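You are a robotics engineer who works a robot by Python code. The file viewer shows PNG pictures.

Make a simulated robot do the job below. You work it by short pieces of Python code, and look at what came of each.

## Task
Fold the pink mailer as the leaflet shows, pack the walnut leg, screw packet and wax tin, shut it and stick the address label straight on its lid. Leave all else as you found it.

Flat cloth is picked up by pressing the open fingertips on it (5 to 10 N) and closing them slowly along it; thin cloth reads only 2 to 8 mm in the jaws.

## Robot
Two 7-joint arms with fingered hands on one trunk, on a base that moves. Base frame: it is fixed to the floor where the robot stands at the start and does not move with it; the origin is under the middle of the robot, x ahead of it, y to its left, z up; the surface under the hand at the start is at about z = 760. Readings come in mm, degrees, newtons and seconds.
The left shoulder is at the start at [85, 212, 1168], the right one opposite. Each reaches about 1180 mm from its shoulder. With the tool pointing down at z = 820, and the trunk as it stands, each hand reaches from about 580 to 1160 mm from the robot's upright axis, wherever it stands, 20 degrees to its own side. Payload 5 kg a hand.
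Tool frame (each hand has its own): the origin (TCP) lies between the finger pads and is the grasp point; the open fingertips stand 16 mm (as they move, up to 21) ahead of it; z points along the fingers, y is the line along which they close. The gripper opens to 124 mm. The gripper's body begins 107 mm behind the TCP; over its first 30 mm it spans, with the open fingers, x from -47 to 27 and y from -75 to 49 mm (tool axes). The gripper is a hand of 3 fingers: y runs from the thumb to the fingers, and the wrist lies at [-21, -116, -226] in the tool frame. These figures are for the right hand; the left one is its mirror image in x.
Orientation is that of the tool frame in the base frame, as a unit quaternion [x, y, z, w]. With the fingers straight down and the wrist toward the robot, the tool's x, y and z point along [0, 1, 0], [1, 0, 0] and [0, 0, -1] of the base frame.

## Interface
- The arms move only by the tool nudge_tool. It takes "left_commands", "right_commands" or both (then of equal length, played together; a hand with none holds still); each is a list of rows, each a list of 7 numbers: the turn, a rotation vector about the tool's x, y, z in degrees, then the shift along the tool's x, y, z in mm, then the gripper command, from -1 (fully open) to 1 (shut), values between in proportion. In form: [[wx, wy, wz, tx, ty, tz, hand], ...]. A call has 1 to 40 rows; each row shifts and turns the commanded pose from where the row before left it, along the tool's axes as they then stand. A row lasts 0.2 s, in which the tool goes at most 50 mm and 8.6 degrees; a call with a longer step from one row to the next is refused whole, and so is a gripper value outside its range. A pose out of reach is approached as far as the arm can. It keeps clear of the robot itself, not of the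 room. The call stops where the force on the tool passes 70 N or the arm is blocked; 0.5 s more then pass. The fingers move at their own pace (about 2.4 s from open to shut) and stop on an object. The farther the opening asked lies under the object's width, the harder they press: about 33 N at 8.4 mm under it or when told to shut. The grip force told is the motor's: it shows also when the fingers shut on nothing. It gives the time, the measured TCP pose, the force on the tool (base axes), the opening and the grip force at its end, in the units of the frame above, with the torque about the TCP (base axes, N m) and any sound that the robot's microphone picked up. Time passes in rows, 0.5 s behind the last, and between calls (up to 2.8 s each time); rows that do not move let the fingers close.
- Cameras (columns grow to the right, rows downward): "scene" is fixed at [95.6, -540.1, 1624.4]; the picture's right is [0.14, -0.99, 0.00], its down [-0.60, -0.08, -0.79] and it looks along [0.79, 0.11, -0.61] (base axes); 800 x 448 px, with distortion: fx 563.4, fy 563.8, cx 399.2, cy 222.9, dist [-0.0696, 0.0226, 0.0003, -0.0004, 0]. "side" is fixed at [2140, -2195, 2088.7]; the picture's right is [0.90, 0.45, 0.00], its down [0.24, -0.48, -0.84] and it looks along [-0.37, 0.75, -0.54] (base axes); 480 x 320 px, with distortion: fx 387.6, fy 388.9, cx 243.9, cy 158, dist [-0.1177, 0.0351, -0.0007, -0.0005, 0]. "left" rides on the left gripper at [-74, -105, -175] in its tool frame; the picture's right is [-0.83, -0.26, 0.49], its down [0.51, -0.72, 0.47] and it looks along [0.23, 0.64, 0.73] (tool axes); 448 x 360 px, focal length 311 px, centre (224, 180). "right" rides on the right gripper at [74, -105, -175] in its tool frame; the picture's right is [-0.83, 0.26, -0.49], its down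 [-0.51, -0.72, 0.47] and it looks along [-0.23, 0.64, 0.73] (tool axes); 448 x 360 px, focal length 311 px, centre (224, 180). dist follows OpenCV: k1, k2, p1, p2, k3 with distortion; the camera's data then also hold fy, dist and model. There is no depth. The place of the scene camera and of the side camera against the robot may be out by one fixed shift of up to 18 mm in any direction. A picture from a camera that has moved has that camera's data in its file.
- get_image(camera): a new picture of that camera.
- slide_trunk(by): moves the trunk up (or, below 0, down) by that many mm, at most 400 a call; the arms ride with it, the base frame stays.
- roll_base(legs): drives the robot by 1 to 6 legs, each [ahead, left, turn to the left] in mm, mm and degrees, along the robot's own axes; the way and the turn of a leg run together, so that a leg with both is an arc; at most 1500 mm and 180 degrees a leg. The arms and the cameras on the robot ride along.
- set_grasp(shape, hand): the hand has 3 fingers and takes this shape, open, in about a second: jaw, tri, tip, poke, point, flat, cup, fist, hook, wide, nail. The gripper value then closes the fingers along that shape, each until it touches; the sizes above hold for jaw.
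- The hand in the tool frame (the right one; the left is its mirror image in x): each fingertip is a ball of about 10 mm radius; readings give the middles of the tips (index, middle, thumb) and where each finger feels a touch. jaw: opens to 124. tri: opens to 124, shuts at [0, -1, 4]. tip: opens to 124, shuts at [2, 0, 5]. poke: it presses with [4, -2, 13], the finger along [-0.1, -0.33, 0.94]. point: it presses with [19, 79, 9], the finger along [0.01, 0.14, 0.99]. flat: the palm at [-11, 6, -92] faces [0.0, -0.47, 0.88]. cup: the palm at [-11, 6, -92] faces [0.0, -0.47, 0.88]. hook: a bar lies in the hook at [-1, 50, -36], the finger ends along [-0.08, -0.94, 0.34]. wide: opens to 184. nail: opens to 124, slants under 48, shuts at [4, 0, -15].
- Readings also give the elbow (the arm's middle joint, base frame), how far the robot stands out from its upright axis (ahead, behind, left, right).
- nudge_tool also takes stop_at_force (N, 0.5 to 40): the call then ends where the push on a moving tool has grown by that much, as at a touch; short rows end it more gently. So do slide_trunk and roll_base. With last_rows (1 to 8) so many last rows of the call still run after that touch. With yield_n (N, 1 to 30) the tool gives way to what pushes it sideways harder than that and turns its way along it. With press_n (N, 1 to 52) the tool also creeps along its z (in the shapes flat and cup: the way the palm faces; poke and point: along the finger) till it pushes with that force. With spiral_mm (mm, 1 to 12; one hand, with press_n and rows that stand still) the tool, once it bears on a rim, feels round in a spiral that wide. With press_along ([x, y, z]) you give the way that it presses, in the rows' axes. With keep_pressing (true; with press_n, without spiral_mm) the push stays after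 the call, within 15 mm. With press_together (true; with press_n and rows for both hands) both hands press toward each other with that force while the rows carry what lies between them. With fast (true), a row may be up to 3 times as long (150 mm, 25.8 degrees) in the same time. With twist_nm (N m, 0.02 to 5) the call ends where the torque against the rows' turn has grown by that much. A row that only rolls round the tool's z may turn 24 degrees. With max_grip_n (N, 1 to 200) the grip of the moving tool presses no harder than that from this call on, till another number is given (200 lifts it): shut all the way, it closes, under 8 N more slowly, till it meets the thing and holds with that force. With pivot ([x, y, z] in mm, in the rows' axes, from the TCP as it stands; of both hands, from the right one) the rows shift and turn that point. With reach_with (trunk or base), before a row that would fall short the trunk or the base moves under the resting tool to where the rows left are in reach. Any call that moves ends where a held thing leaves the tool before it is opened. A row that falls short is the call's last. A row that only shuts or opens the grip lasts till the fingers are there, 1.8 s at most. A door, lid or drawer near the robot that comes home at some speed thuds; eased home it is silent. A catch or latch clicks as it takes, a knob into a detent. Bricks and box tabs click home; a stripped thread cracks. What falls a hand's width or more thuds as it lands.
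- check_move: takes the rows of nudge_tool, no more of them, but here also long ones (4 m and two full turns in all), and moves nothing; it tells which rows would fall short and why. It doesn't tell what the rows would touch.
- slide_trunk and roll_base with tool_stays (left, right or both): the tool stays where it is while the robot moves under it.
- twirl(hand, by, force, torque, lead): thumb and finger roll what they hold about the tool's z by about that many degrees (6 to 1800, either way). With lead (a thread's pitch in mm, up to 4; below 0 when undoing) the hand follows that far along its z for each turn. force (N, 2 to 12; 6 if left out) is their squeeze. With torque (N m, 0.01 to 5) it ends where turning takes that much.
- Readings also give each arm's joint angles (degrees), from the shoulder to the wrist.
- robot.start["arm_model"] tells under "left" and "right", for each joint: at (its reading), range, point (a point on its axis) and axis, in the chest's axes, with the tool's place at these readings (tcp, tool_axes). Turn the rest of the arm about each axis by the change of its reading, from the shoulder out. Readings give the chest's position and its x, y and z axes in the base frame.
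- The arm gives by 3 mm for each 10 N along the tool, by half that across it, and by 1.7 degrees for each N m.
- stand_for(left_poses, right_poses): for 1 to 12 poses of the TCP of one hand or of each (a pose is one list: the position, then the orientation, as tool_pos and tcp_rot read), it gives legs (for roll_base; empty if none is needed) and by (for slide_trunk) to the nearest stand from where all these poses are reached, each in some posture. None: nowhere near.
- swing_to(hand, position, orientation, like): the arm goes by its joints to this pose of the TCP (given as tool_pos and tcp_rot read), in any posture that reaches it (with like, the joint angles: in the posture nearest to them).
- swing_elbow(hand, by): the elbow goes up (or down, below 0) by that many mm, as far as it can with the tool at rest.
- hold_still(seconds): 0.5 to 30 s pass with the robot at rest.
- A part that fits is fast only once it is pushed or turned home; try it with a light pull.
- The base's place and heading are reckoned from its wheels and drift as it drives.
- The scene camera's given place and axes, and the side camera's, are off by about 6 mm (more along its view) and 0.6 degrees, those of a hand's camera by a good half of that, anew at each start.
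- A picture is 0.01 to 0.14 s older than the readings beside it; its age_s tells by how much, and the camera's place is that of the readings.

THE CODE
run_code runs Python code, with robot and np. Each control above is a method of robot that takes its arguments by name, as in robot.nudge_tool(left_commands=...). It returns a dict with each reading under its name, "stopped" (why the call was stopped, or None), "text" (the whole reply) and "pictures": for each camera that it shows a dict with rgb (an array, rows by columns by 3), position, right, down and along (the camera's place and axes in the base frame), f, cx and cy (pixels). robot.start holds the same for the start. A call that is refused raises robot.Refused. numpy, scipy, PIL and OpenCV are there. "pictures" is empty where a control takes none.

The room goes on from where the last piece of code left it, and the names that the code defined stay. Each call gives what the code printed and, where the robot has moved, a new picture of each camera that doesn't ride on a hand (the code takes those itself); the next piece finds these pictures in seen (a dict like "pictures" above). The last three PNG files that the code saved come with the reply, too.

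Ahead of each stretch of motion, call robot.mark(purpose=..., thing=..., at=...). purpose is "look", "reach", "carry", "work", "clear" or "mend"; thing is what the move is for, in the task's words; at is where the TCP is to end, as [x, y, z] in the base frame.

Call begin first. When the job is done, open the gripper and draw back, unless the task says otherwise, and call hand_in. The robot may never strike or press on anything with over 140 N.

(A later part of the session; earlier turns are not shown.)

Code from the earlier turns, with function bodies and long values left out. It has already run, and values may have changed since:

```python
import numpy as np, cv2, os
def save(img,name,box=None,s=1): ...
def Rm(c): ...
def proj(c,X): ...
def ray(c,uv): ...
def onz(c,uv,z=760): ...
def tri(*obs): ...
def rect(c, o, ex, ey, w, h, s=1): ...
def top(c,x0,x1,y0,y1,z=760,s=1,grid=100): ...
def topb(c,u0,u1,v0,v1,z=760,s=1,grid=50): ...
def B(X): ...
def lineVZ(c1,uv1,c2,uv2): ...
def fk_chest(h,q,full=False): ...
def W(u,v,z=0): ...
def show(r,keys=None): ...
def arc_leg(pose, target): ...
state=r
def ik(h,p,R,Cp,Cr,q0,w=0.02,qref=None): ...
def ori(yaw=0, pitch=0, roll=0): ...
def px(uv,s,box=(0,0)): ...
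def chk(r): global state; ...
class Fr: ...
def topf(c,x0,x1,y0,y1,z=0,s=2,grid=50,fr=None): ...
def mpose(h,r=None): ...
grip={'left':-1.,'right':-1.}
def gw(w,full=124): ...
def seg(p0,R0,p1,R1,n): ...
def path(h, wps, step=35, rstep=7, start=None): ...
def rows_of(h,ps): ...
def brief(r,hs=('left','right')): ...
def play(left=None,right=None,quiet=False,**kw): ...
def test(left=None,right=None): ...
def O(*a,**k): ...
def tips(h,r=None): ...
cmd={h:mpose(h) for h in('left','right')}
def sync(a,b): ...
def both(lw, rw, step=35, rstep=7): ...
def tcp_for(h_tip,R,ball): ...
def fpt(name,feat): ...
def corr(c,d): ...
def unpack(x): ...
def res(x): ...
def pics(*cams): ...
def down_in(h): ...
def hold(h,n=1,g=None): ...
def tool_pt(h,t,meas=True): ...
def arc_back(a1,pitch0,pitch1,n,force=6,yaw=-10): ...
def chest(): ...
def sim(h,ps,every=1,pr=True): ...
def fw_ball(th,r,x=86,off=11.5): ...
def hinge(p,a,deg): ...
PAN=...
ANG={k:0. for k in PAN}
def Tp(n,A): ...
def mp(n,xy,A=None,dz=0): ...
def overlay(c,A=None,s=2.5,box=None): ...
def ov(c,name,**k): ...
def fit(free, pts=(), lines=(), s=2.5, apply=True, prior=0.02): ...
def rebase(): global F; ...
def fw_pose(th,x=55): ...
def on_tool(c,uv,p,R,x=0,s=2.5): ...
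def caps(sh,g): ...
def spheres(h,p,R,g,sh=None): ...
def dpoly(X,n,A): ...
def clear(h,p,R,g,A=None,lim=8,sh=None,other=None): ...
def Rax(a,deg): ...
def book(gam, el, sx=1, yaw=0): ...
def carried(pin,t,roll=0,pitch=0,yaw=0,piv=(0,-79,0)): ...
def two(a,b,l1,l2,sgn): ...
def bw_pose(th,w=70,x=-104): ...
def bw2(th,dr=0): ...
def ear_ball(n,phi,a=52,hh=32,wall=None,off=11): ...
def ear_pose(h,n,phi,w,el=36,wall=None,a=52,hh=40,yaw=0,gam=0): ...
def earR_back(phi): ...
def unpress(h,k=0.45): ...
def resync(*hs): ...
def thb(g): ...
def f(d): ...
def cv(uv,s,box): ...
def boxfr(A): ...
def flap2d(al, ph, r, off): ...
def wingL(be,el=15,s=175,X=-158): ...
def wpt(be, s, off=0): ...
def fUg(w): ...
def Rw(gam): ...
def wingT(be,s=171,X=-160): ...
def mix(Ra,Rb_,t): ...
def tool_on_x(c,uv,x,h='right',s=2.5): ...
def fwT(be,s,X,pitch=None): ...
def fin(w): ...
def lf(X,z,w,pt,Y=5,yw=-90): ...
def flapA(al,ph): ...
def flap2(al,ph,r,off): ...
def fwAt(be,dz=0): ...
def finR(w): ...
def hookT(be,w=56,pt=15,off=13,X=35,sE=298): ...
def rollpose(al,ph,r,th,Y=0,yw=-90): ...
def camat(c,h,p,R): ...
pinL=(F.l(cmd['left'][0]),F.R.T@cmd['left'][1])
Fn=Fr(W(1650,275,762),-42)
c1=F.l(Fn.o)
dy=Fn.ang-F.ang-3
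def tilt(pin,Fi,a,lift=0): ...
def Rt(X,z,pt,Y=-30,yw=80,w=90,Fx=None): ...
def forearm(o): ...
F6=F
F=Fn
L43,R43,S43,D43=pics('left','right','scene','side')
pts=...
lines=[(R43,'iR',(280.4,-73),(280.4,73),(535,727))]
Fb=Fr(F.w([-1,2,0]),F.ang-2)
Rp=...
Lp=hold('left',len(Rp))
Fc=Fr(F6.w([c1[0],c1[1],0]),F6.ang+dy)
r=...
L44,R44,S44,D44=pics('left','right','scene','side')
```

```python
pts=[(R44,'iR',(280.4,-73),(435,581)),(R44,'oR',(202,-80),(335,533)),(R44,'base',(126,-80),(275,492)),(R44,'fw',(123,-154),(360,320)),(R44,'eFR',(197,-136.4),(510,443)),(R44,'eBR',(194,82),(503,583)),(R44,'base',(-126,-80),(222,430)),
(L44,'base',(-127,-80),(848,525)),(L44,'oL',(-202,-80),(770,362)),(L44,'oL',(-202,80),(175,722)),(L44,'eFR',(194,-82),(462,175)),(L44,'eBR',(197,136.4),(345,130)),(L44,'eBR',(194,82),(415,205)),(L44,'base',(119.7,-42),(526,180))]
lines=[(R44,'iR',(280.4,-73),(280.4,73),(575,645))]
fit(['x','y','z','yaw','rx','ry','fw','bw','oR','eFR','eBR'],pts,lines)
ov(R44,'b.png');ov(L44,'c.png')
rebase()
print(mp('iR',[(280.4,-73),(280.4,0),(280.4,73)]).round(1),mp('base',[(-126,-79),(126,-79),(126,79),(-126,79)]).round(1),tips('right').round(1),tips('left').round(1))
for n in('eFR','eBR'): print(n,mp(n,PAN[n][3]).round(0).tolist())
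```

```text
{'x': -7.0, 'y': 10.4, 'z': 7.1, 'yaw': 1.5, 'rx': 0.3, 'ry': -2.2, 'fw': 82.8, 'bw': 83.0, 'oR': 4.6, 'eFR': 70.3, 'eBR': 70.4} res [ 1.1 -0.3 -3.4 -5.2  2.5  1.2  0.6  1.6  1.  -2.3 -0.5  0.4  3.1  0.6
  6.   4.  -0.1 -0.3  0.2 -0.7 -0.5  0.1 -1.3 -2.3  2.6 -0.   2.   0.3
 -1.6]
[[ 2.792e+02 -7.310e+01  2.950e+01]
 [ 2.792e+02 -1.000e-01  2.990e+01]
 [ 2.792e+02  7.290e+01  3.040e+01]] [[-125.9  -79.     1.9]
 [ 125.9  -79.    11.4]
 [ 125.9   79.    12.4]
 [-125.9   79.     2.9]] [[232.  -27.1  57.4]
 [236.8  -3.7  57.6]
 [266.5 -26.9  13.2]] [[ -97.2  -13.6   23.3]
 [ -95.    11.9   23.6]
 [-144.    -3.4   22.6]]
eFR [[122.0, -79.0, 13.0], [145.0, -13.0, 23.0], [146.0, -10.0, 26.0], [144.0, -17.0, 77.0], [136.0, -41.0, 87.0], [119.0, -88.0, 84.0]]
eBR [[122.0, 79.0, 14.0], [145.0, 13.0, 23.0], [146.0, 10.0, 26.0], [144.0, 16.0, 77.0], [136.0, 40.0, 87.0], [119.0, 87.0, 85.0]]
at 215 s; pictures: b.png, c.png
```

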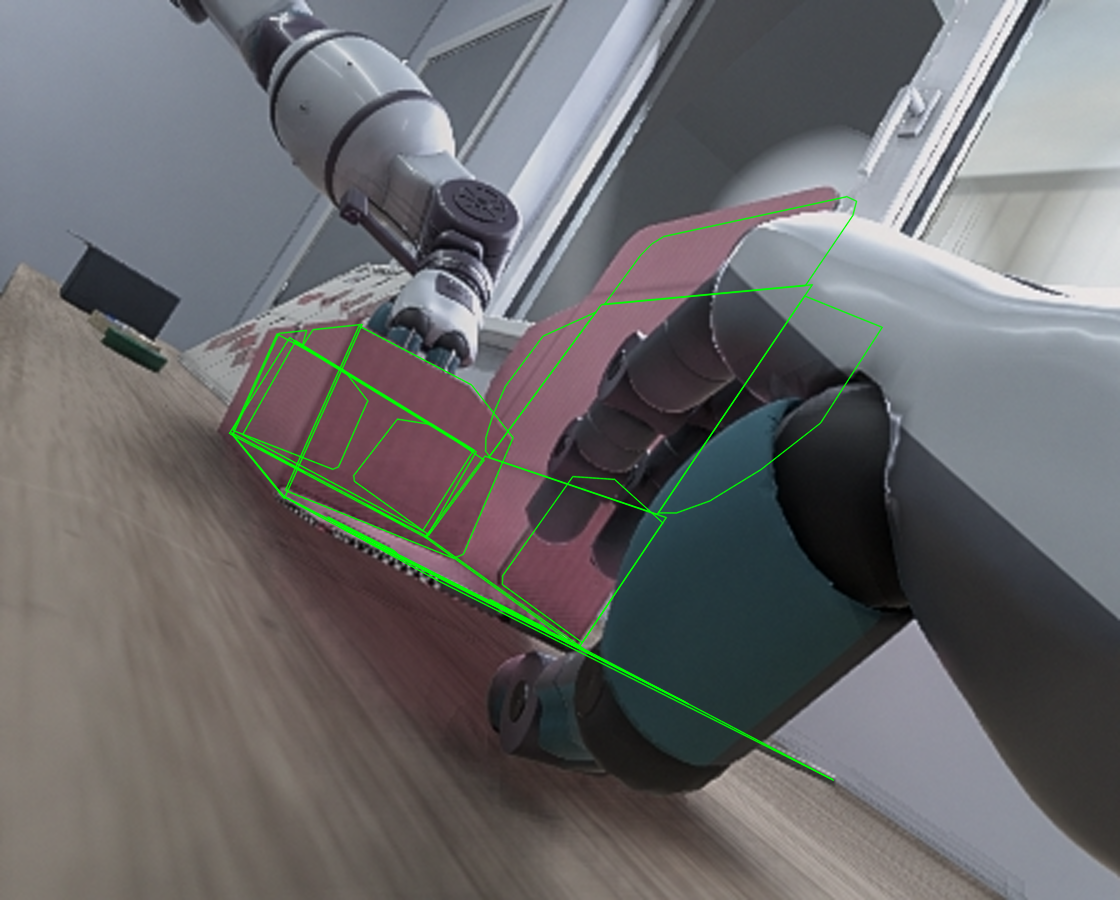

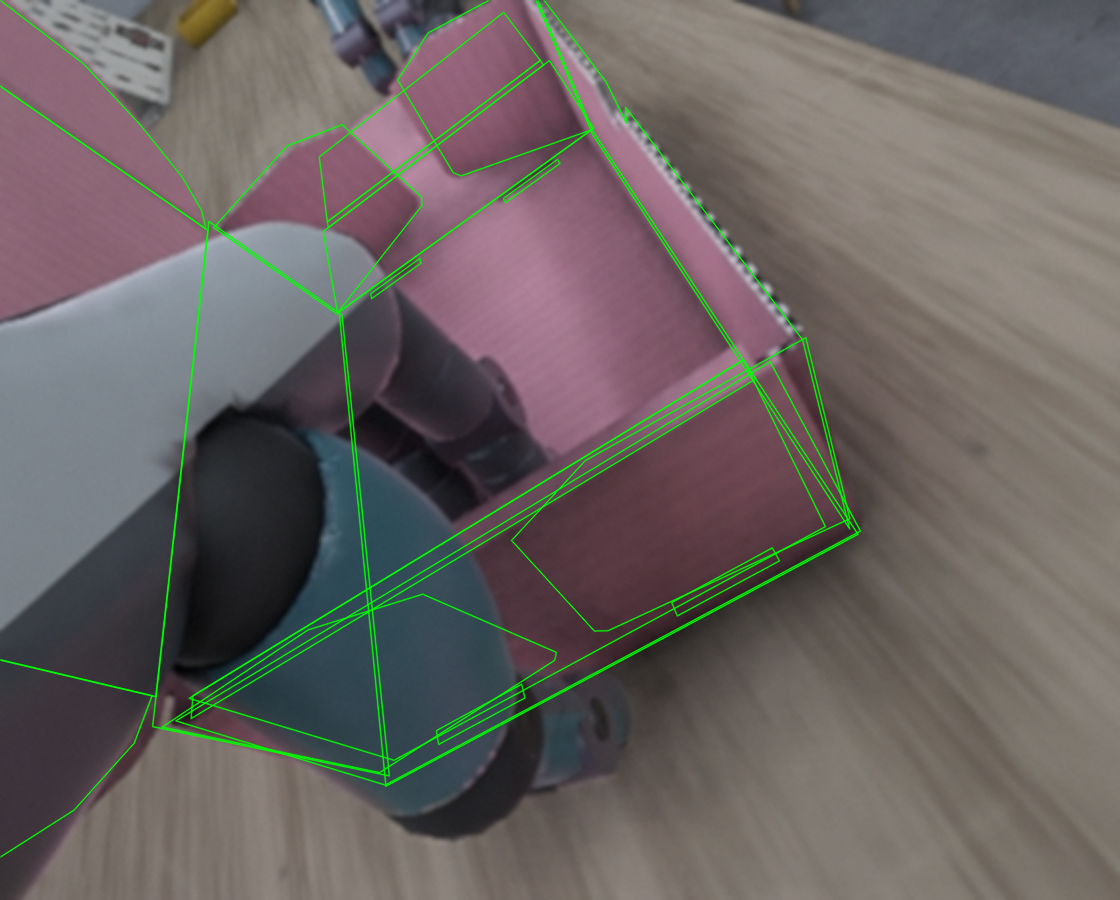

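```python
def lt(X,z,pt,w,Y=-6,yw=-84):
    R=O(yw,pt);return (tcp_for(thb(gw(w)),R,(X,Y,z)),R,gw(w))
pl=F.l(cmd['left'][0]);Rl=cmd['left'][1]
Lp=[(F.w(pl+[-1,0,20]),Rl,gw(38)),(F.w(pl+[-3,0,55]),Rl,gw(48)),(F.w(pl+[0,-1,84]),Rl,gw(56))]
Lp+=path('left',[lt(20,100,14,60),lt(86,92,19,60),lt(90,55,20,60),lt(90,22,20,60,),lt(90,11,20,60)],step=40,rstep=7,start=Lp[-1])
for i,a in enumerate(Lp): print(i,F.l(a[0]).round(),clear('left',*a,ANG,lim=12,other=('right',)+cmd['right']+(grip['right'],)))
Af=dict(ANG,z=0,rx=0,ry=0,oR=11,eFR=104,eBR=104)
cl=lt(90,10,20,0);print(clear('left',*cl,Af,lim=12))
def flapR(al,ph,r,off): v=flap2(al,ph,r,off);return np.array([-v[0],v[1]])
def flapAR(al,ph):
    s_=min(ph,90);return dict(oR=al,sR=s_,iR=ph-s_)
for al in(50,60,66,72):
    X,z=flapR(al,6,56,11);a=Rt(X,z,55,-15,80,36)
    print(al,round(X),round(z),clear('left',*cl,dict(Af,**flapAR(al,6)),lim=12,other=('right',)+a))
test(Lp);o=sim('left',Lp,4)
```

```text
0 [-120.   -4.   46.] {'thumb/oL': 10}
1 [-122.   -4.   81.] {}
2 [-119.   -5.  110.] {}
3 [-84.  -5. 111.] {}
4 [-48.  -4. 112.] {}
5 [-13.  -3. 112.] {}
6 [ 23.  -3. 113.] {}
7 [ 59.  -2. 114.] {}
8 [ 91.  -2. 111.] {}
9 [123.  -2. 109.] {}
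10 [127.  -2.  73.] {'middle/eBR': 9}
11 [127.  -2.  40.] {'thumb/base': 1, 'index/eFR': 5, 'middle/eBR': 1}
12 [127.  -2.  29.] {'thumb/base': -10, 'index/eFR': 4, 'middle/eBR': 0, 'index/oR': 11, 'middle/oR': 11, 'thumb/table': 2}
{'index/base': 6, 'middle/base': 6, 'thumb/base': -1, 'index/eFR': -12, 'middle/eFR': 10, 'thumb/eFR': 3, 'index/eBR': 11, 'middle/eBR': -12, 'thumb/eBR': 8, 'index/oR': 12, 'index/table': 8, 'middle/table': 8, 'thumb/table': 1}
50 219 102 {'index/base': 6, 'middle/base': 6, 'thumb/base': -1, 'index/eFR': -12, 'middle/eFR': 10, 'thumb/eFR': 3, 'index/eBR': 11, 'middle/eBR': -12, 'thumb/eBR': 8, 'index/oR': 11, 'index/table': 8, 'middle/table': 8, 'thumb/table': 1}
60 199 117 {'index/base': 6, 'middle/base': 6, 'thumb/base': -1, 'index/eFR': -12, 'middle/eFR': 10, 'thumb/eFR': 3, 'index/eBR': 11, 'middle/eBR': -12, 'thumb/eBR': 8, 'index/oR': 11, 'index/table': 8, 'middle/table': 8, 'thumb/table': 1}
66 187 124 {'index/base': 6, 'middle/base': 6, 'thumb/base': -1, 'index/eFR': -12, 'middle/eFR': 10, 'thumb/eFR': 3, 'index/eBR': 11, 'middle/eBR': -12, 'thumb/eBR': 8, 'index/oR': 10, 'index/table': 8, 'middle/table': 8, 'thumb/table': 1}
72 173 130 {'index/base': 6, 'middle/base': 6, 'thumb/base': -1, 'index/eFR': -12, 'middle/eFR': 10, 'thumb/eFR': 3, 'index/eBR': 11, 'middle/eBR': -12, 'thumb/eBR': 8, 'index/oR': 9, 'middle/oR': 11, 'index/table': 8, 'middle/table': 8, 'thumb/table': 1}
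check(13 rows): every row is in reach
left fingertips at the last pose, as now bent (base frame): [[1651.0, -745.0, 792.0], [1665.0, -726.0, 792.0], [1619.0, -712.0, 778.0]]
0 [114, 45, -104, 90, 127, -50, -70] 0.0 elbow [-511.0, -314.0, 396.0] wrist [-255.0, 21.0, 261.0]
4 [119, 43, -103, 95, 127, -46, -60] 0.0 elbow [-495.0, -297.0, 422.0] wrist [-197.0, 13.0, 317.0]
8 [116, 33, -102, 95, 126, -32, -52] 0.0 elbow [-433.0, -251.0, 405.0] wrist [-85.0, 1.0, 295.0]
12 [106, 30, -100, 90, 127, -28, -59] 0.0 elbow [-405.0, -246.0, 332.0] wrist [-60.0, -0.0, 201.0]
at 215 s; pictures: scene, side
```

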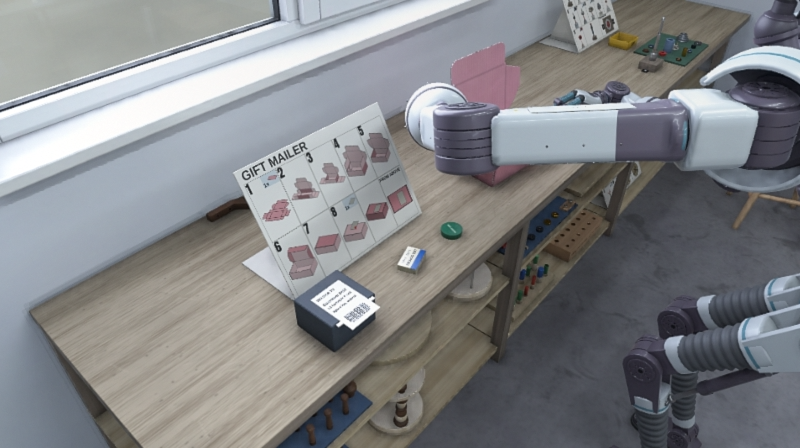

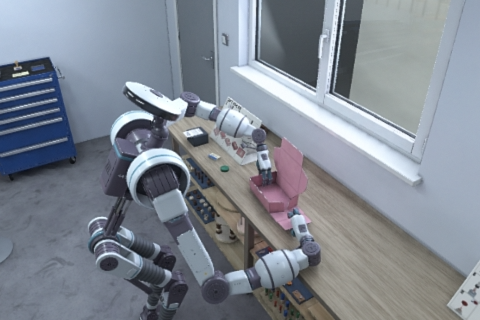

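```python
Lp=Lp[:3]+path('left',[lt(20,100,12,66),lt(86,94,16,72),lt(90,55,17,72),lt(90,26,17,72),lt(90,17,17,72),lt(90,10,17,72)],step=40,rstep=7,start=Lp[2])
for i,a in enumerate(Lp[-6:]): print(i,F.l(a[0]).round(),clear('left',*a,ANG,lim=14,other=('right',)+cmd['right']+(grip['right'],)))
robot.mark(purpose='reach',thing='pink mailer (right ears, and hold the floor down)',at=Lp[-1][0].tolist())
r=play(Lp)
print(tips('left').round(1),tips('right').round(1))
L45,R45=pics('left','right')
ANG.update(z=0,rx=0,ry=0,oR=11)
ov(R45,'b.png');ov(L45,'c.png')
```

```text
0 [ 96.  -1. 112.] {}
1 [130.  -1. 111.] {}
2 [134.  -1.  72.] {}
3 [134.  -1.  43.] {'thumb/base': 5}
4 [134.  -1.  34.] {'thumb/base': -4, 'thumb/table': 8}
5 [134.  -1.  27.] {'thumb/base': -11, 'index/oR': 8, 'middle/oR': 8, 'thumb/table': 1}
>> left_touch: [-, -, [-4.8, -50.6, 15.2]]
>> right_touch: [-, -, [0.3, -19.8, -0.8]]
left pos [133.   1.  30.] cmd [133.6  -1.4  27.4] rot err 1.1 F [-0.8 -0.2 11. ] w 70.6 gf 0.0 q [110, 28, -103, 89, 123, -28, -53]
right pos [251.4 -25.8  38.7] cmd [250.9 -25.   37.9] rot err 0.3 F [-0.4 -0.  -1. ] w 37.0 gf 0.1 q [40, 28, 5, 87, 116, -79, -81]
[[178.6  -3.   38.1]
 [175.3  20.7  37.7]
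 [ 90.   -3.9  14.3]] [[230.8 -28.7  57.8]
 [235.7  -5.3  58. ]
 [265.4 -28.5  13.6]]
at 218 s; pictures: scene, side, b.png, c.png
```

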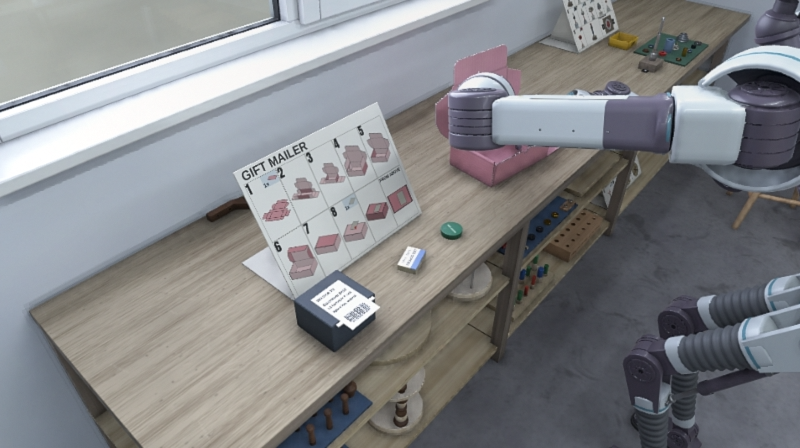

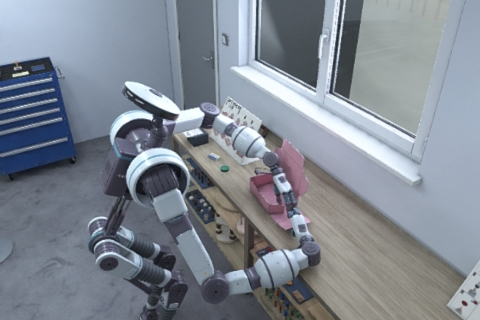

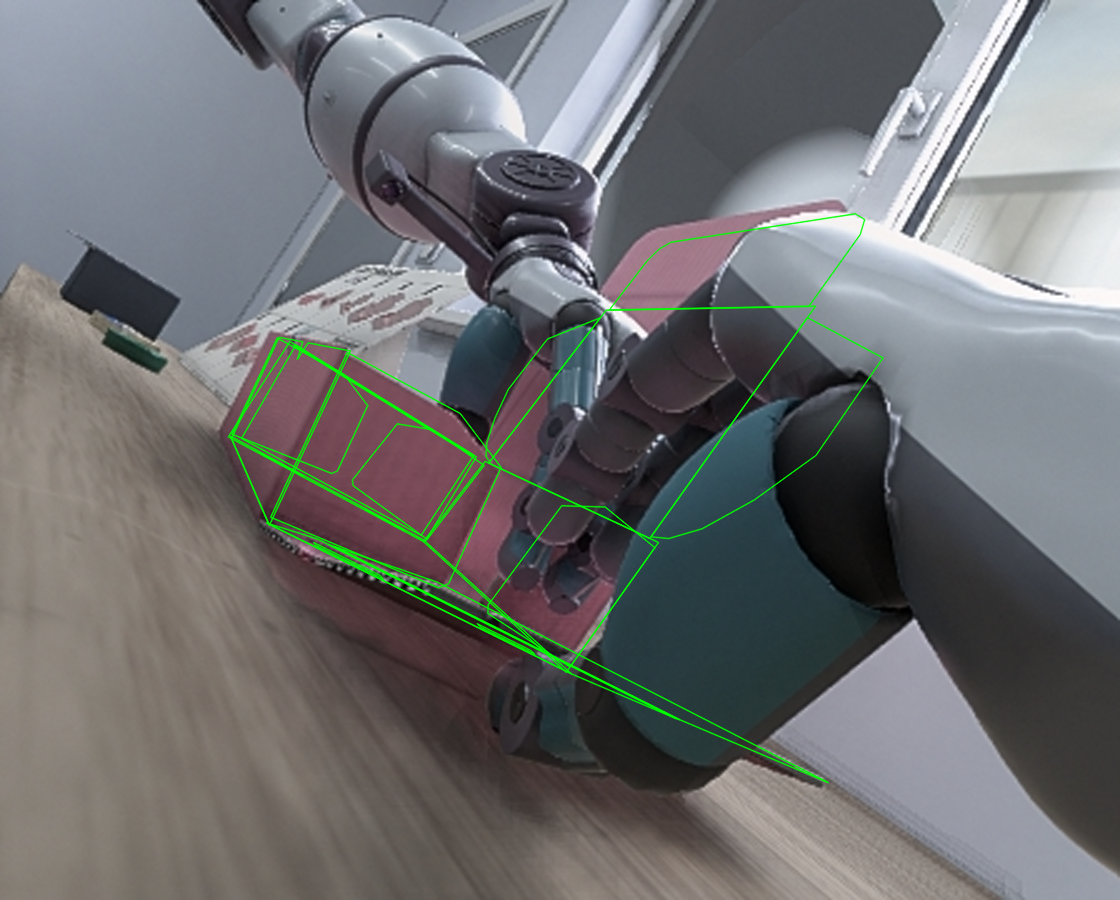

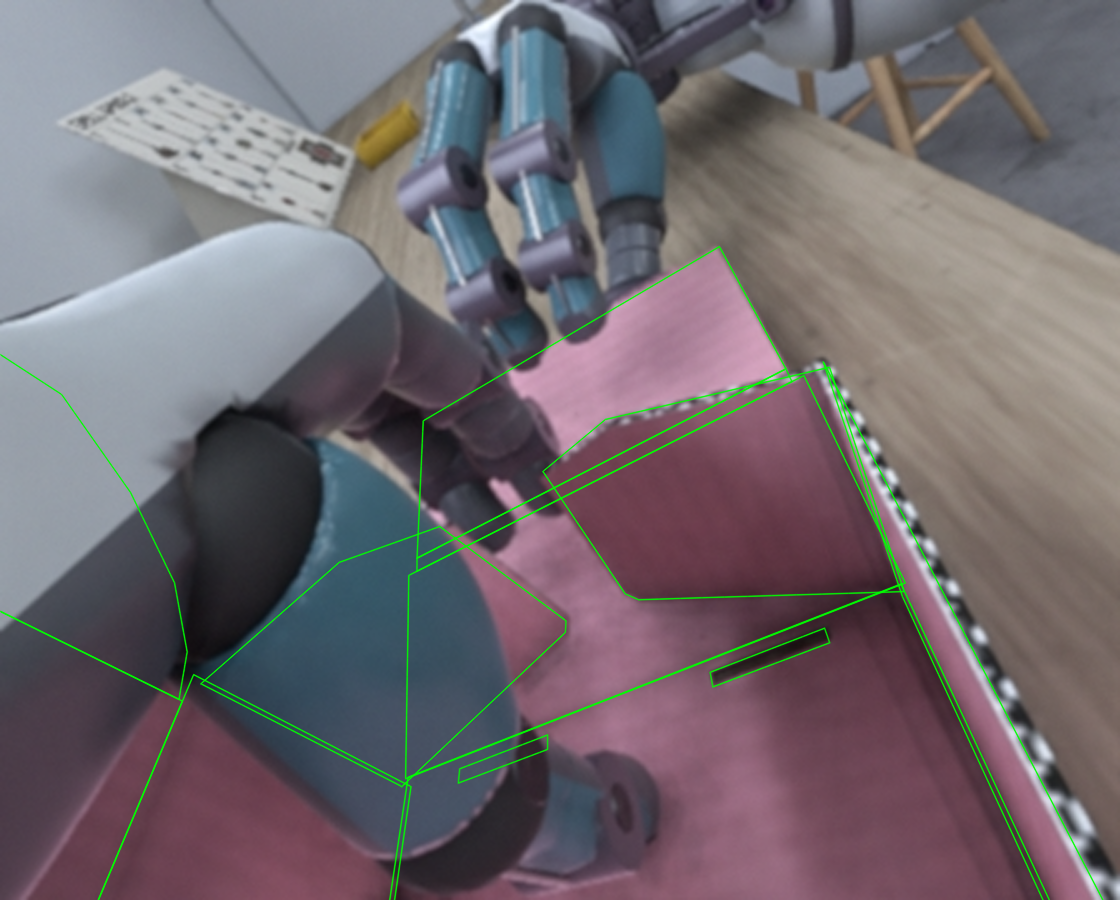

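```python
Lp=[lt(90,10.3,17+3*min(1,i/6),w,-6,-84-4*min(1,(i+1)/2)) for i,w in enumerate((64,56,48,40,32,24,16,9))]
robot.mark(purpose='work',thing='pink mailer (fold the right ears in)',at=Lp[-1][0].tolist())
r=play(Lp,max_grip_n=15)
print(tips('left').round(1))
L46,R46=pics('left','right')
ANG.update(eFR=100,eBR=100)
ov(R46,'b.png');ov(L46,'c.png')
```

```text
STOPPED: stopped in row 8 (left hand): the held thing left the tool; the commanded pose is now the measured one
>> left_touch: [[-8.2, 4.6, -1.5], -, [-5.7, 1.2, 3.1]]
>> stopped in row 8 (left hand): the held thing left the tool; the commanded pose is now the measured one
left pos [109.2  -5.   19.5] cmd [109.2  -5.   19.5] rot err 0.0 F [ 1.3 -0.3 -0.4] w 22.1 gf 14.9 q [104, 30, -97, 88, 128, -34, -65]
right pos [252.2 -24.5  36.3] cmd [250.9 -25.   37.9] rot err 0.3 F [ 0.2  0.3 -0.6] w 36.5 gf 0.1 q [40, 28, 5, 87, 116, -79, -81]
[[122.1 -12.6  21.1]
 [125.5   9.9  22.9]
 [101.1  -6.   18.1]]
at 220 s; pictures: scene, side, b.png, c.png
```

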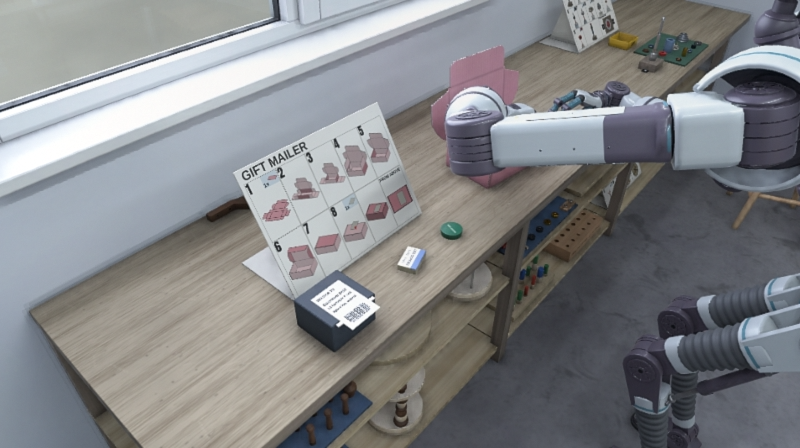

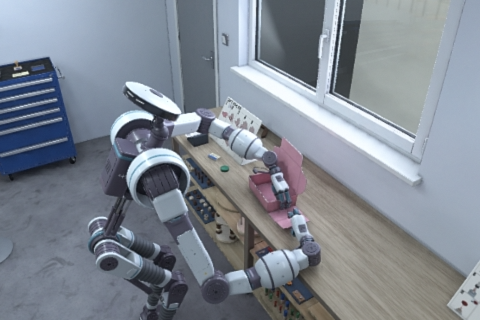

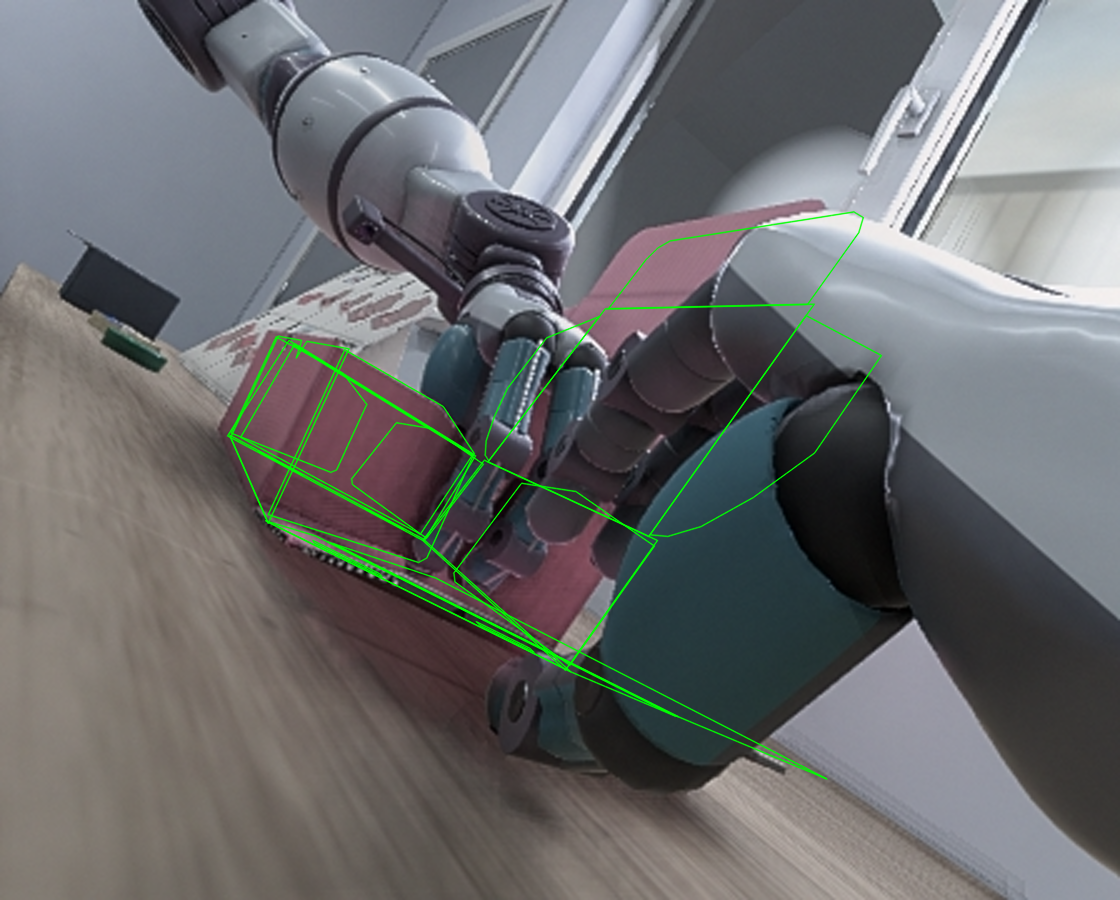

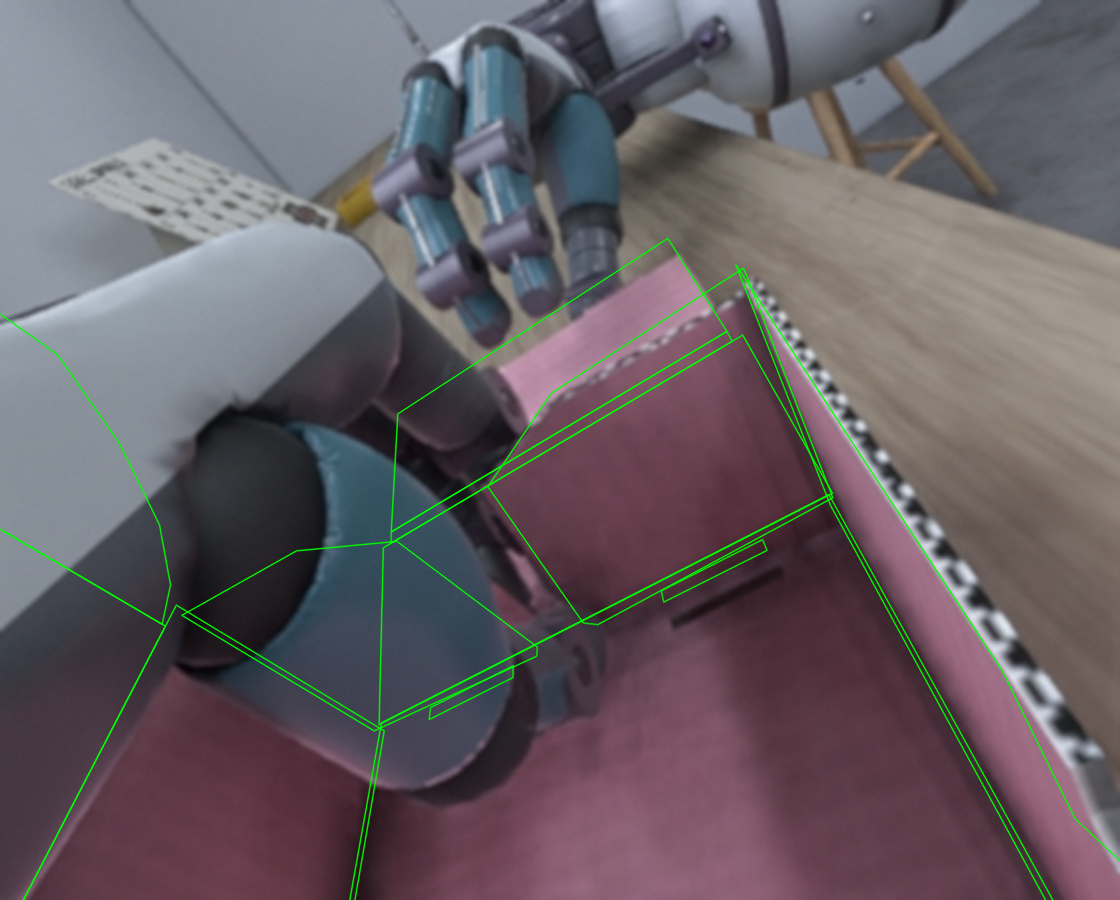

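```python
pts=[(L46,'base',(119.7,-58),(782,571)),(L46,'base',(119.7,-26),(672,624)),(L46,'iR',(280.4,-73),(678,260)),(L46,'fw',(123,-154),(753,282)),(R46,'iR',(280.4,-73),(395,578)),(R46,'base',(126,-80),(258,515)),(R46,'iR',(280.4,73),(785,770)),(R46,'base',(-126,-80),(222,430)),(L46,'eFR',(173,-149.5),(570,392))]
lines=[(L46,'iR',(280.4,-73),(280.4,73),(505,365))]
fit(['x','y','yaw','oR','fw','eFR'],pts,lines)
print(mp('iR',[(280.4,-25),(283.4,-42)]).round(1),tips('right').round(1),tips('left').round(1),grip)
ov(L46,'c.png');save(R46,'b.png',box=(150,200,330,330),s=6)
```

```text
{'x': -12.3, 'y': -2.1, 'yaw': 0.1, 'oR': 9.1, 'fw': 83.4, 'eFR': 85.2} res [ 0.7  0.4  1.4  0.4  1.5 -2.3  0.5 -0.1  3.1  0.2 -0.3 -1.6  1.4  0.7
  0.7 -0.  -6.9 -0.   0.8]
[[266.  -26.9  24.4]
 [269.  -43.9  24.9]] [[231.6 -27.5  55.4]
 [236.5  -4.   55.7]
 [265.7 -27.5   9.7]] [[122.1 -12.6  21.1]
 [125.5   9.9  22.9]
 [101.1  -6.   18.1]] {'left': 0.8548387096774194, 'right': 0.4193548387096774}
at 220 s; pictures: c.png, b.png
```

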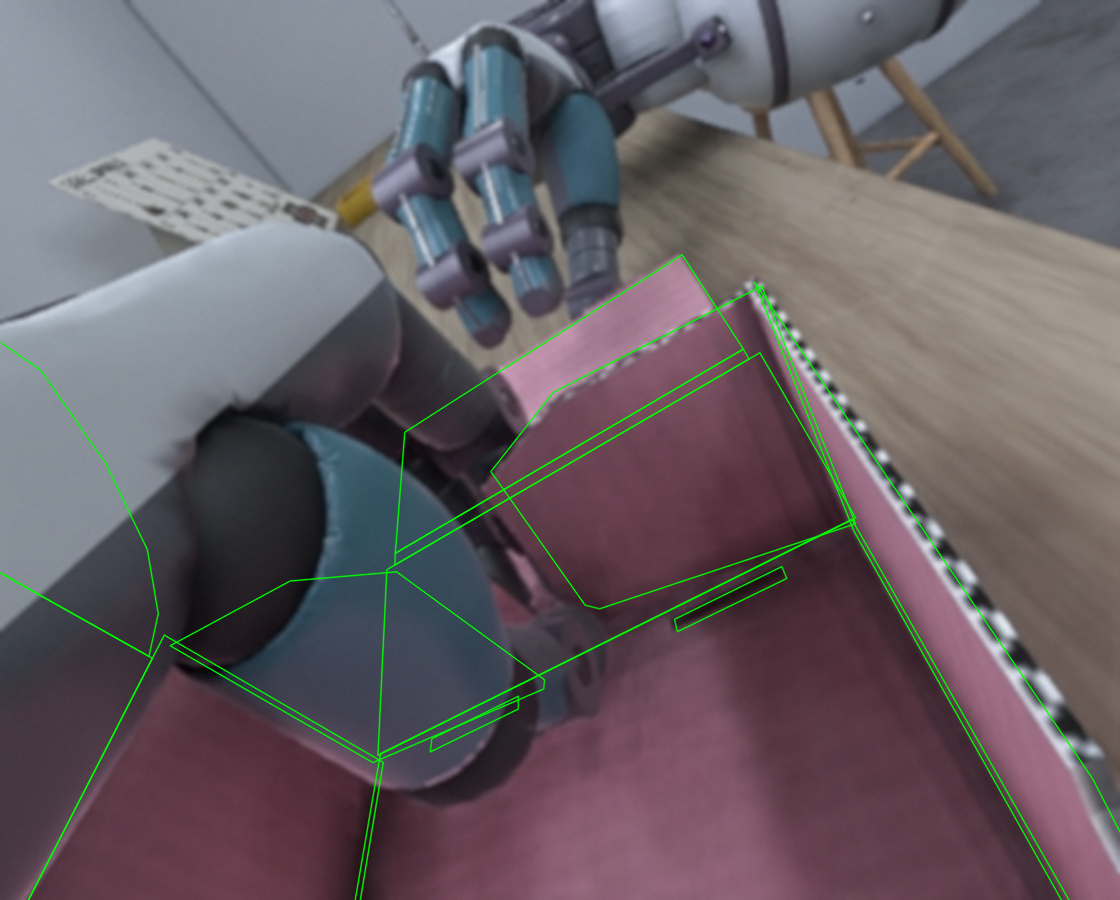

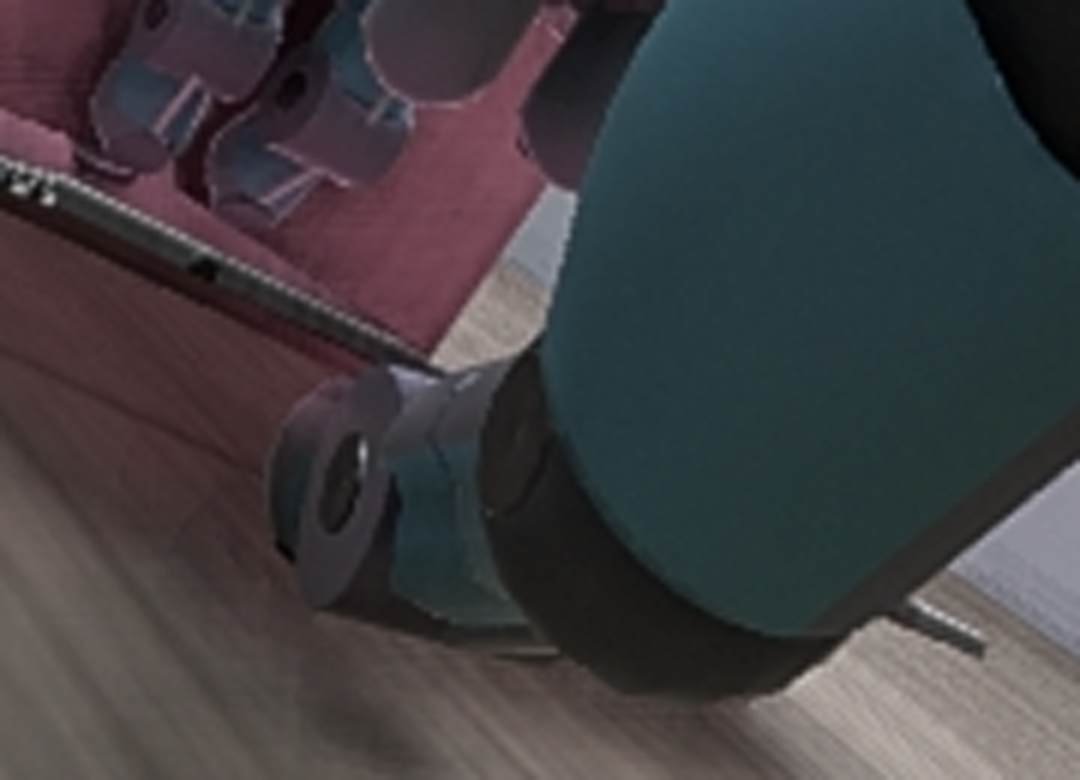

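```python
rebase()
pl=F.l(cmd['left'][0]);Rl=cmd['left'][1];print(pl,tips('left').round(1))
Lp=[(F.w(pl+[0,0,-4]),Rl,1),(F.w(pl+[0,0,-7]),Rl,1)]
tb=tips('right')[2];print(tb)
Rp=hold('right',2)+[Rt(270,12,55,-23,80,36),Rt(262,13,55,-20,80,36),Rt(258,14,55,-18,80,36)]
robot.mark(purpose='mend',thing='pink mailer (pinch the right flap after the box slid)',at=Rp[-1][0].tolist())
r=play(Lp,Rp)
print(tips('left').round(1),tips('right').round(1))
if not r['stopped']:
    r=play(None,[(Rp[-1][0],Rp[-1][1],1)],max_grip_n=10)
    print(tips('right').round(1),r['right_fingertips'])
L47,R47=pics('left','right')
ANG.update(oR=14,sR=5)
ov(R47,'b.png');ov(L47,'c.png')
```

```text
[121.45678112  -3.01647043  19.5       ] [[134.4 -10.6  21.1]
 [137.8  11.9  22.9]
 [113.4  -4.   18.1]]
[277.94895155 -25.66547803   9.70615674]
>> left_touch: [[-8.5, 5.2, 1.1], [16.4, 4.8, 0.0], [-5.1, -2.6, 7.9]]
>> right_touch: [-, -, [0.1, -20.0, -1.3]]
>> the right forearm leant on something, up to 22 N
left pos [121.2  -2.1  16. ] cmd [121.5  -3.   12.5] rot err 0.3 F [-1.2  2.2  4.4] w 12.1 gf 14.8 q [103, 30, -96, 87, 128, -34, -66]
right pos [248.  -17.9  41.8] cmd [244.7 -15.7  39.9] rot err 0.5 F [ 0.1 -0.3 -0.4] w 37.1 gf 0.1 q [43, 27, 2, 85, 116, -81, -81]
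[[134.2 -10.7  16.3]
 [134.1  13.7  17.3]
 [115.5  -3.   13.4]] [[227.6 -21.9  60.9]
 [231.2   1.7  61.1]
 [261.7 -20.1  15.2]]
>> left_touch: [[-7.7, 5.4, 2.2], [16.0, 4.7, 1.4], [-4.4, -1.8, 5.8]]
>> right_touch: [[7.9, -5.9, 4.6], [-16.4, -4.4, 5.5], [1.4, -9.2, 1.4]]
>> the right forearm leant on something, up to 24 N
left pos [120.9  -2.3  16.5] cmd [121.5  -3.   12.5] rot err 0.3 F [-0.3  0.1  4.3] w 8.6 gf 15.1 q [103, 30, -96, 87, 128, -34, -66]
right pos [247.9 -17.7  42.2] cmd [244.7 -15.7  39.9] rot err 0.5 F [ 2.  -0.4  0.7] w 5.1 gf 9.8 q [43, 27, 3, 85, 116, -81, -81]
[[243.  -26.3  42.1]
 [244.7  -2.1  42.7]
 [255.6 -19.1  27.2]] [[9.3, 1.9, 2.7], [-14.8, 3.8, 4.6], [0.1, -16.8, 2.3]]
at 224 s; pictures: scene, side, b.png, c.png
```

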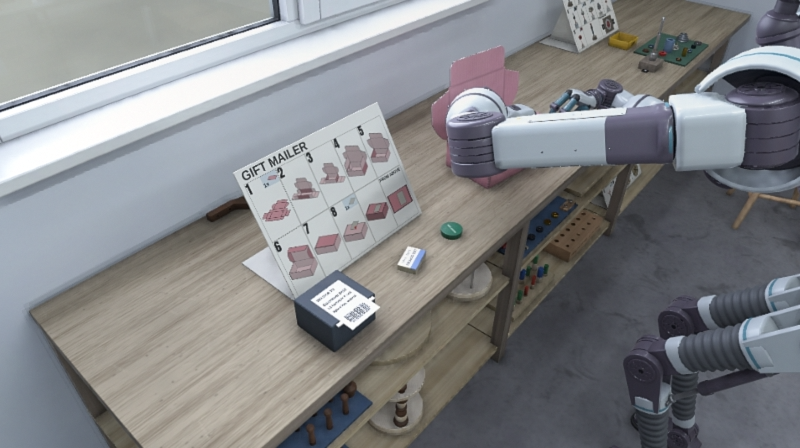

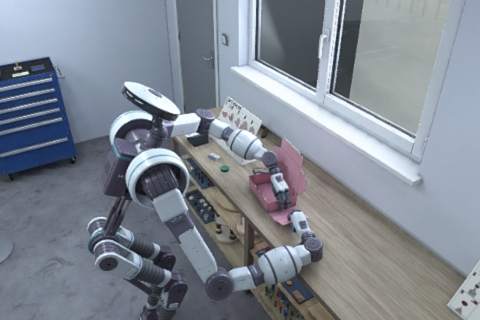

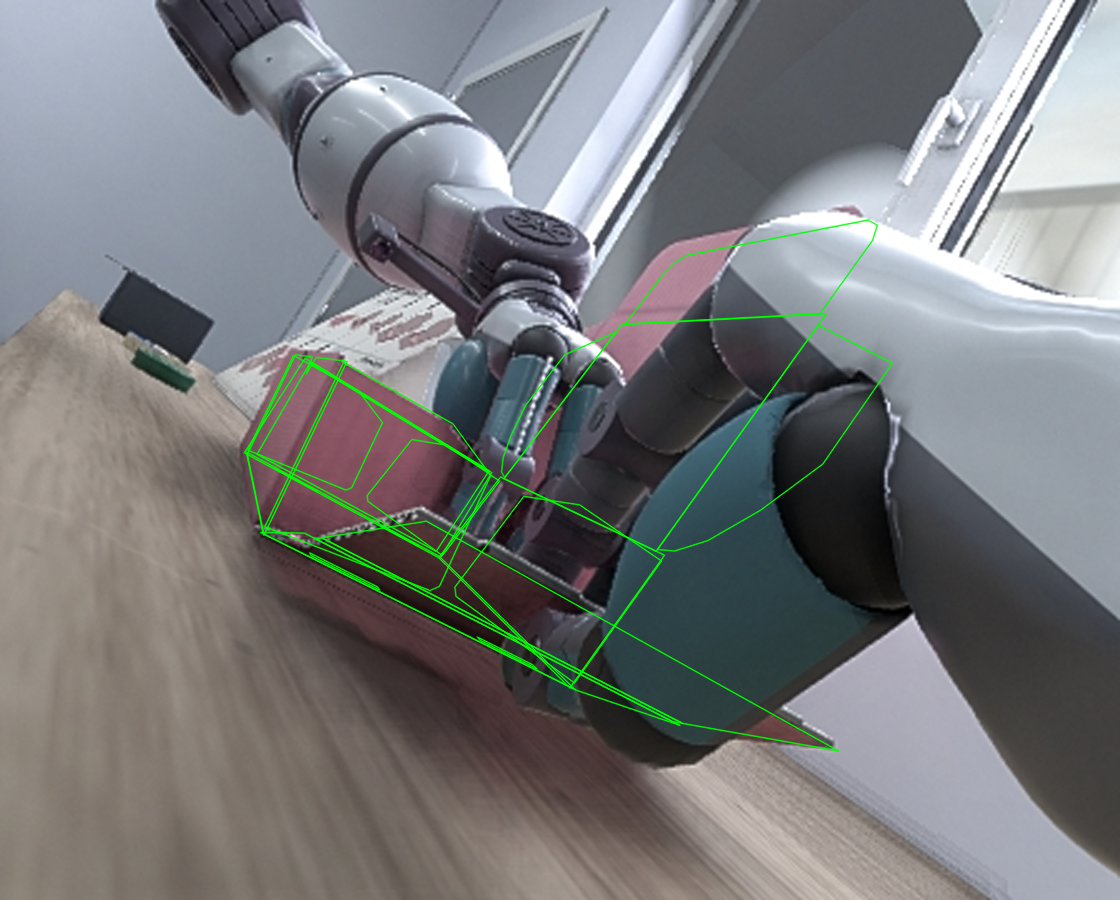

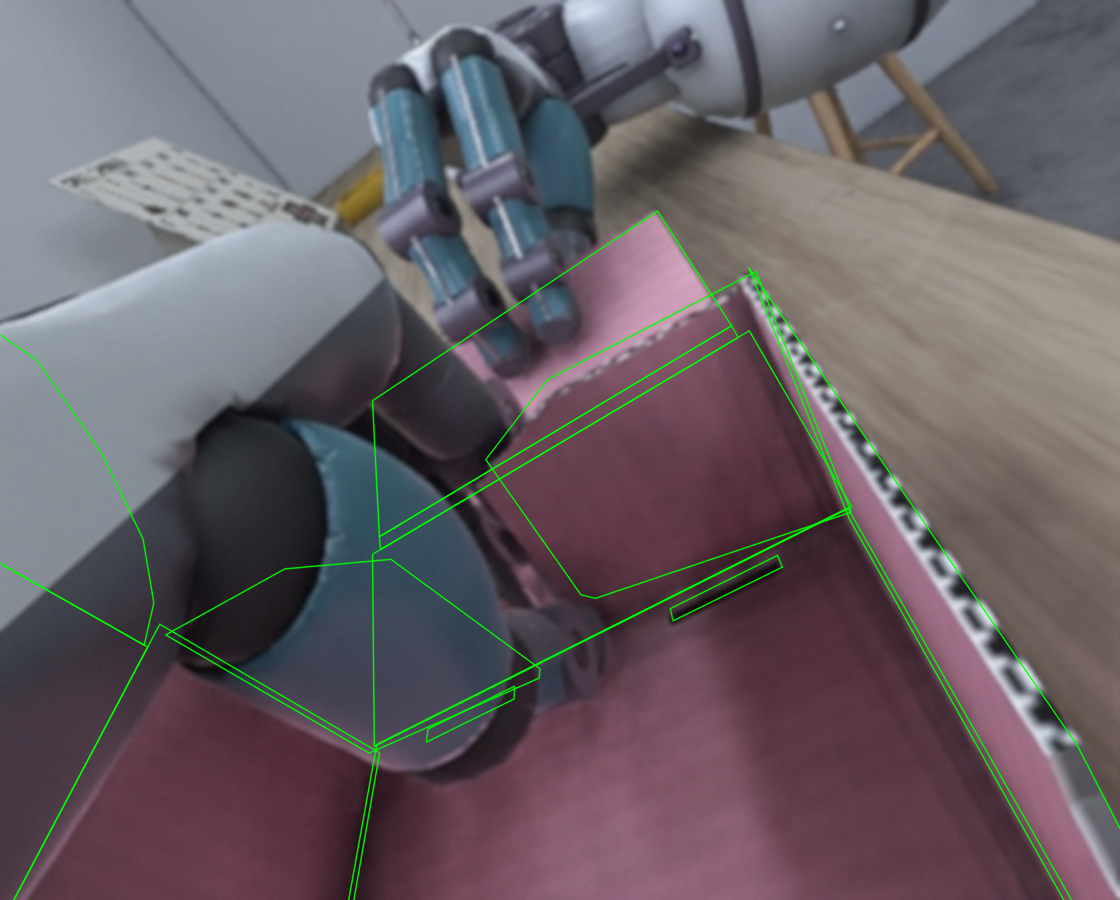

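```python
print(F.l(np.array(state['right_elbow'])),B(np.array(state['right_elbow'])))
robot.mark(purpose='mend',thing='right forearm off the bench edge',at=mpose('right')[0].tolist())
r=chk(robot.swing_elbow(hand='right',by=190));print(r['text'][:300])
resync('right');brief(r)
print(F.l(np.array(state['right_elbow'])),tips('right').round(1),tips('left').round(1))
```

```text
[ 473.60700259 -477.09121297   36.2       ] [2035.05394596 -252.27468565  798.2       ]
>> left_touch: [[-8.2, 4.9, 2.9], [15.8, 4.1, 1.3], [-4.4, -3.7, 8.4]]
>> right_touch: [[7.0, -6.1, 4.9], [-15.5, -3.9, 5.8], [0.9, -10.0, 1.2]]
>> the right forearm leant on something, up to 22 N
time: 226.3
left_tool_pos: [1620.6, -712.8, 778.3]
left_tcp_rot: [0.887, 0.43, 0.075, 0.151]
left_ft_force: [-1.3, 3.3, 7.2]
left_ft_torque: [0.05, 0.15, -0.01]
left_gripper_width: 8.7
left_grip_force: 15.5
left_shape: jaw
left_fingertips: [[-8.1, 10.8, 4.1], [16.3, 12.1, 4.4], [-1.0, -6.0, 0.2]]
le
left pos [118.6   0.   16.3] cmd [121.5  -3.   12.5] rot err 0.2 F [-3.1  1.7  7.2] w 8.7 gf 15.5 q [104, 30, -97, 87, 128, -34, -65]
right pos [246.7 -15.4  41.8] cmd [246.7 -15.4  41.8] rot err 0.0 F [2.8 1.3 0.6] w 2.9 gf 10.2 q [59, 57, -48, 85, 164, -58, -109]
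[ 639.31702427 -440.0161713   206.4       ] [[242.2 -22.5  41.2]
 [244.4   0.7  41.8]
 [254.5 -16.5  26.2]] [[130.4  -7.6  16. ]
 [130.8  16.8  16.2]
 [113.   -1.2  14.1]]
at 226 s; pictures: scene, side
```

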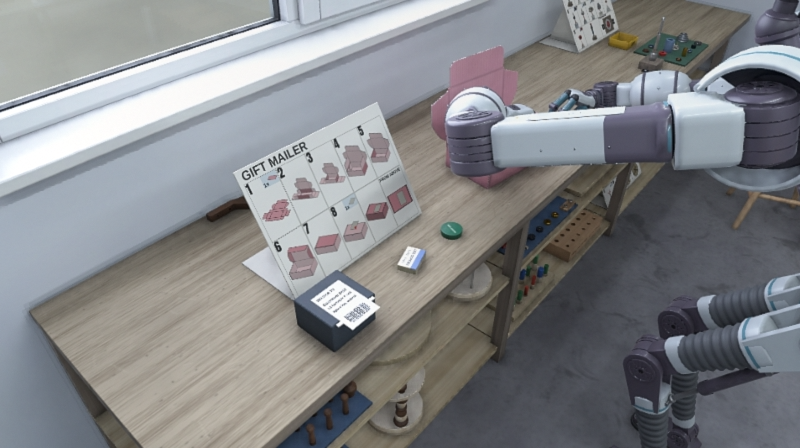

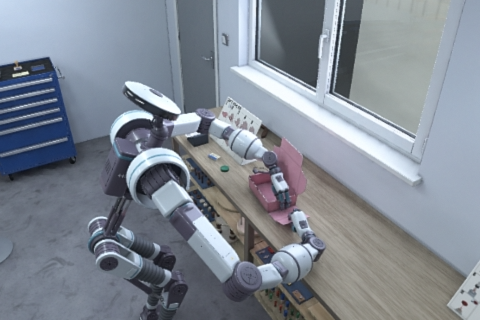

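```python
Rl=cmd['left'][1]
Lp=[(F.w([119,-1,20]),Rl,1),(F.w([109,-1,20]),Rl,1),(F.w([98,-2,19]),Rl,1),(F.w([97,-2,15]),Rl,1),(F.w([97,-2,11]),Rl,1)]
robot.mark(purpose='work',thing='pink mailer (fold the right ears in and pin the floor)',at=Lp[-1][0].tolist())
r=play(Lp)
print(tips('left').round(1),tips('right').round(1))
L48,R48=pics('left','right')
ANG.update(eFR=104,eBR=104)
ov(R48,'b.png');ov(L48,'c.png')
pc=tips('right');pc=(pc[2]+pc[:2].mean(0))/2;print(pc,np.hypot(pc[0]-126,pc[2]+1),np.degrees(np.arctan2(pc[2]+1,pc[0]-126)))
```

```text
>> left_touch: [-, [14.6, 3.2, 1.7], -]
>> right_touch: [[6.4, -5.9, 4.7], [-16.0, -4.5, 5.7], [1.0, -9.8, 0.5]]
left pos [95.6 -0.1 14.3] cmd [97. -2. 11.] rot err 0.3 F [-1.9  0.1  5.5] w 6.0 gf 14.5 q [103, 32, -96, 88, 129, -35, -68]
right pos [246.2 -15.3  41.8] cmd [246.7 -15.4  41.8] rot err 0.2 F [ 0.7 -0.3 -0.1] w 2.3 gf 10.5 q [59, 57, -48, 85, 163, -58, -109]
[[104.8  -7.8  13.6]
 [105.9  16.2  14.8]
 [ 94.3  -0.3  14.1]] [[241.7 -22.4  41.1]
 [243.    2.   41.9]
 [254.  -16.4  26.2]]
[248.21588079 -13.27100302  33.86625712] 127.09200369233615 15.922609847770614
at 228 s; pictures: scene, side, b.png, c.png
```

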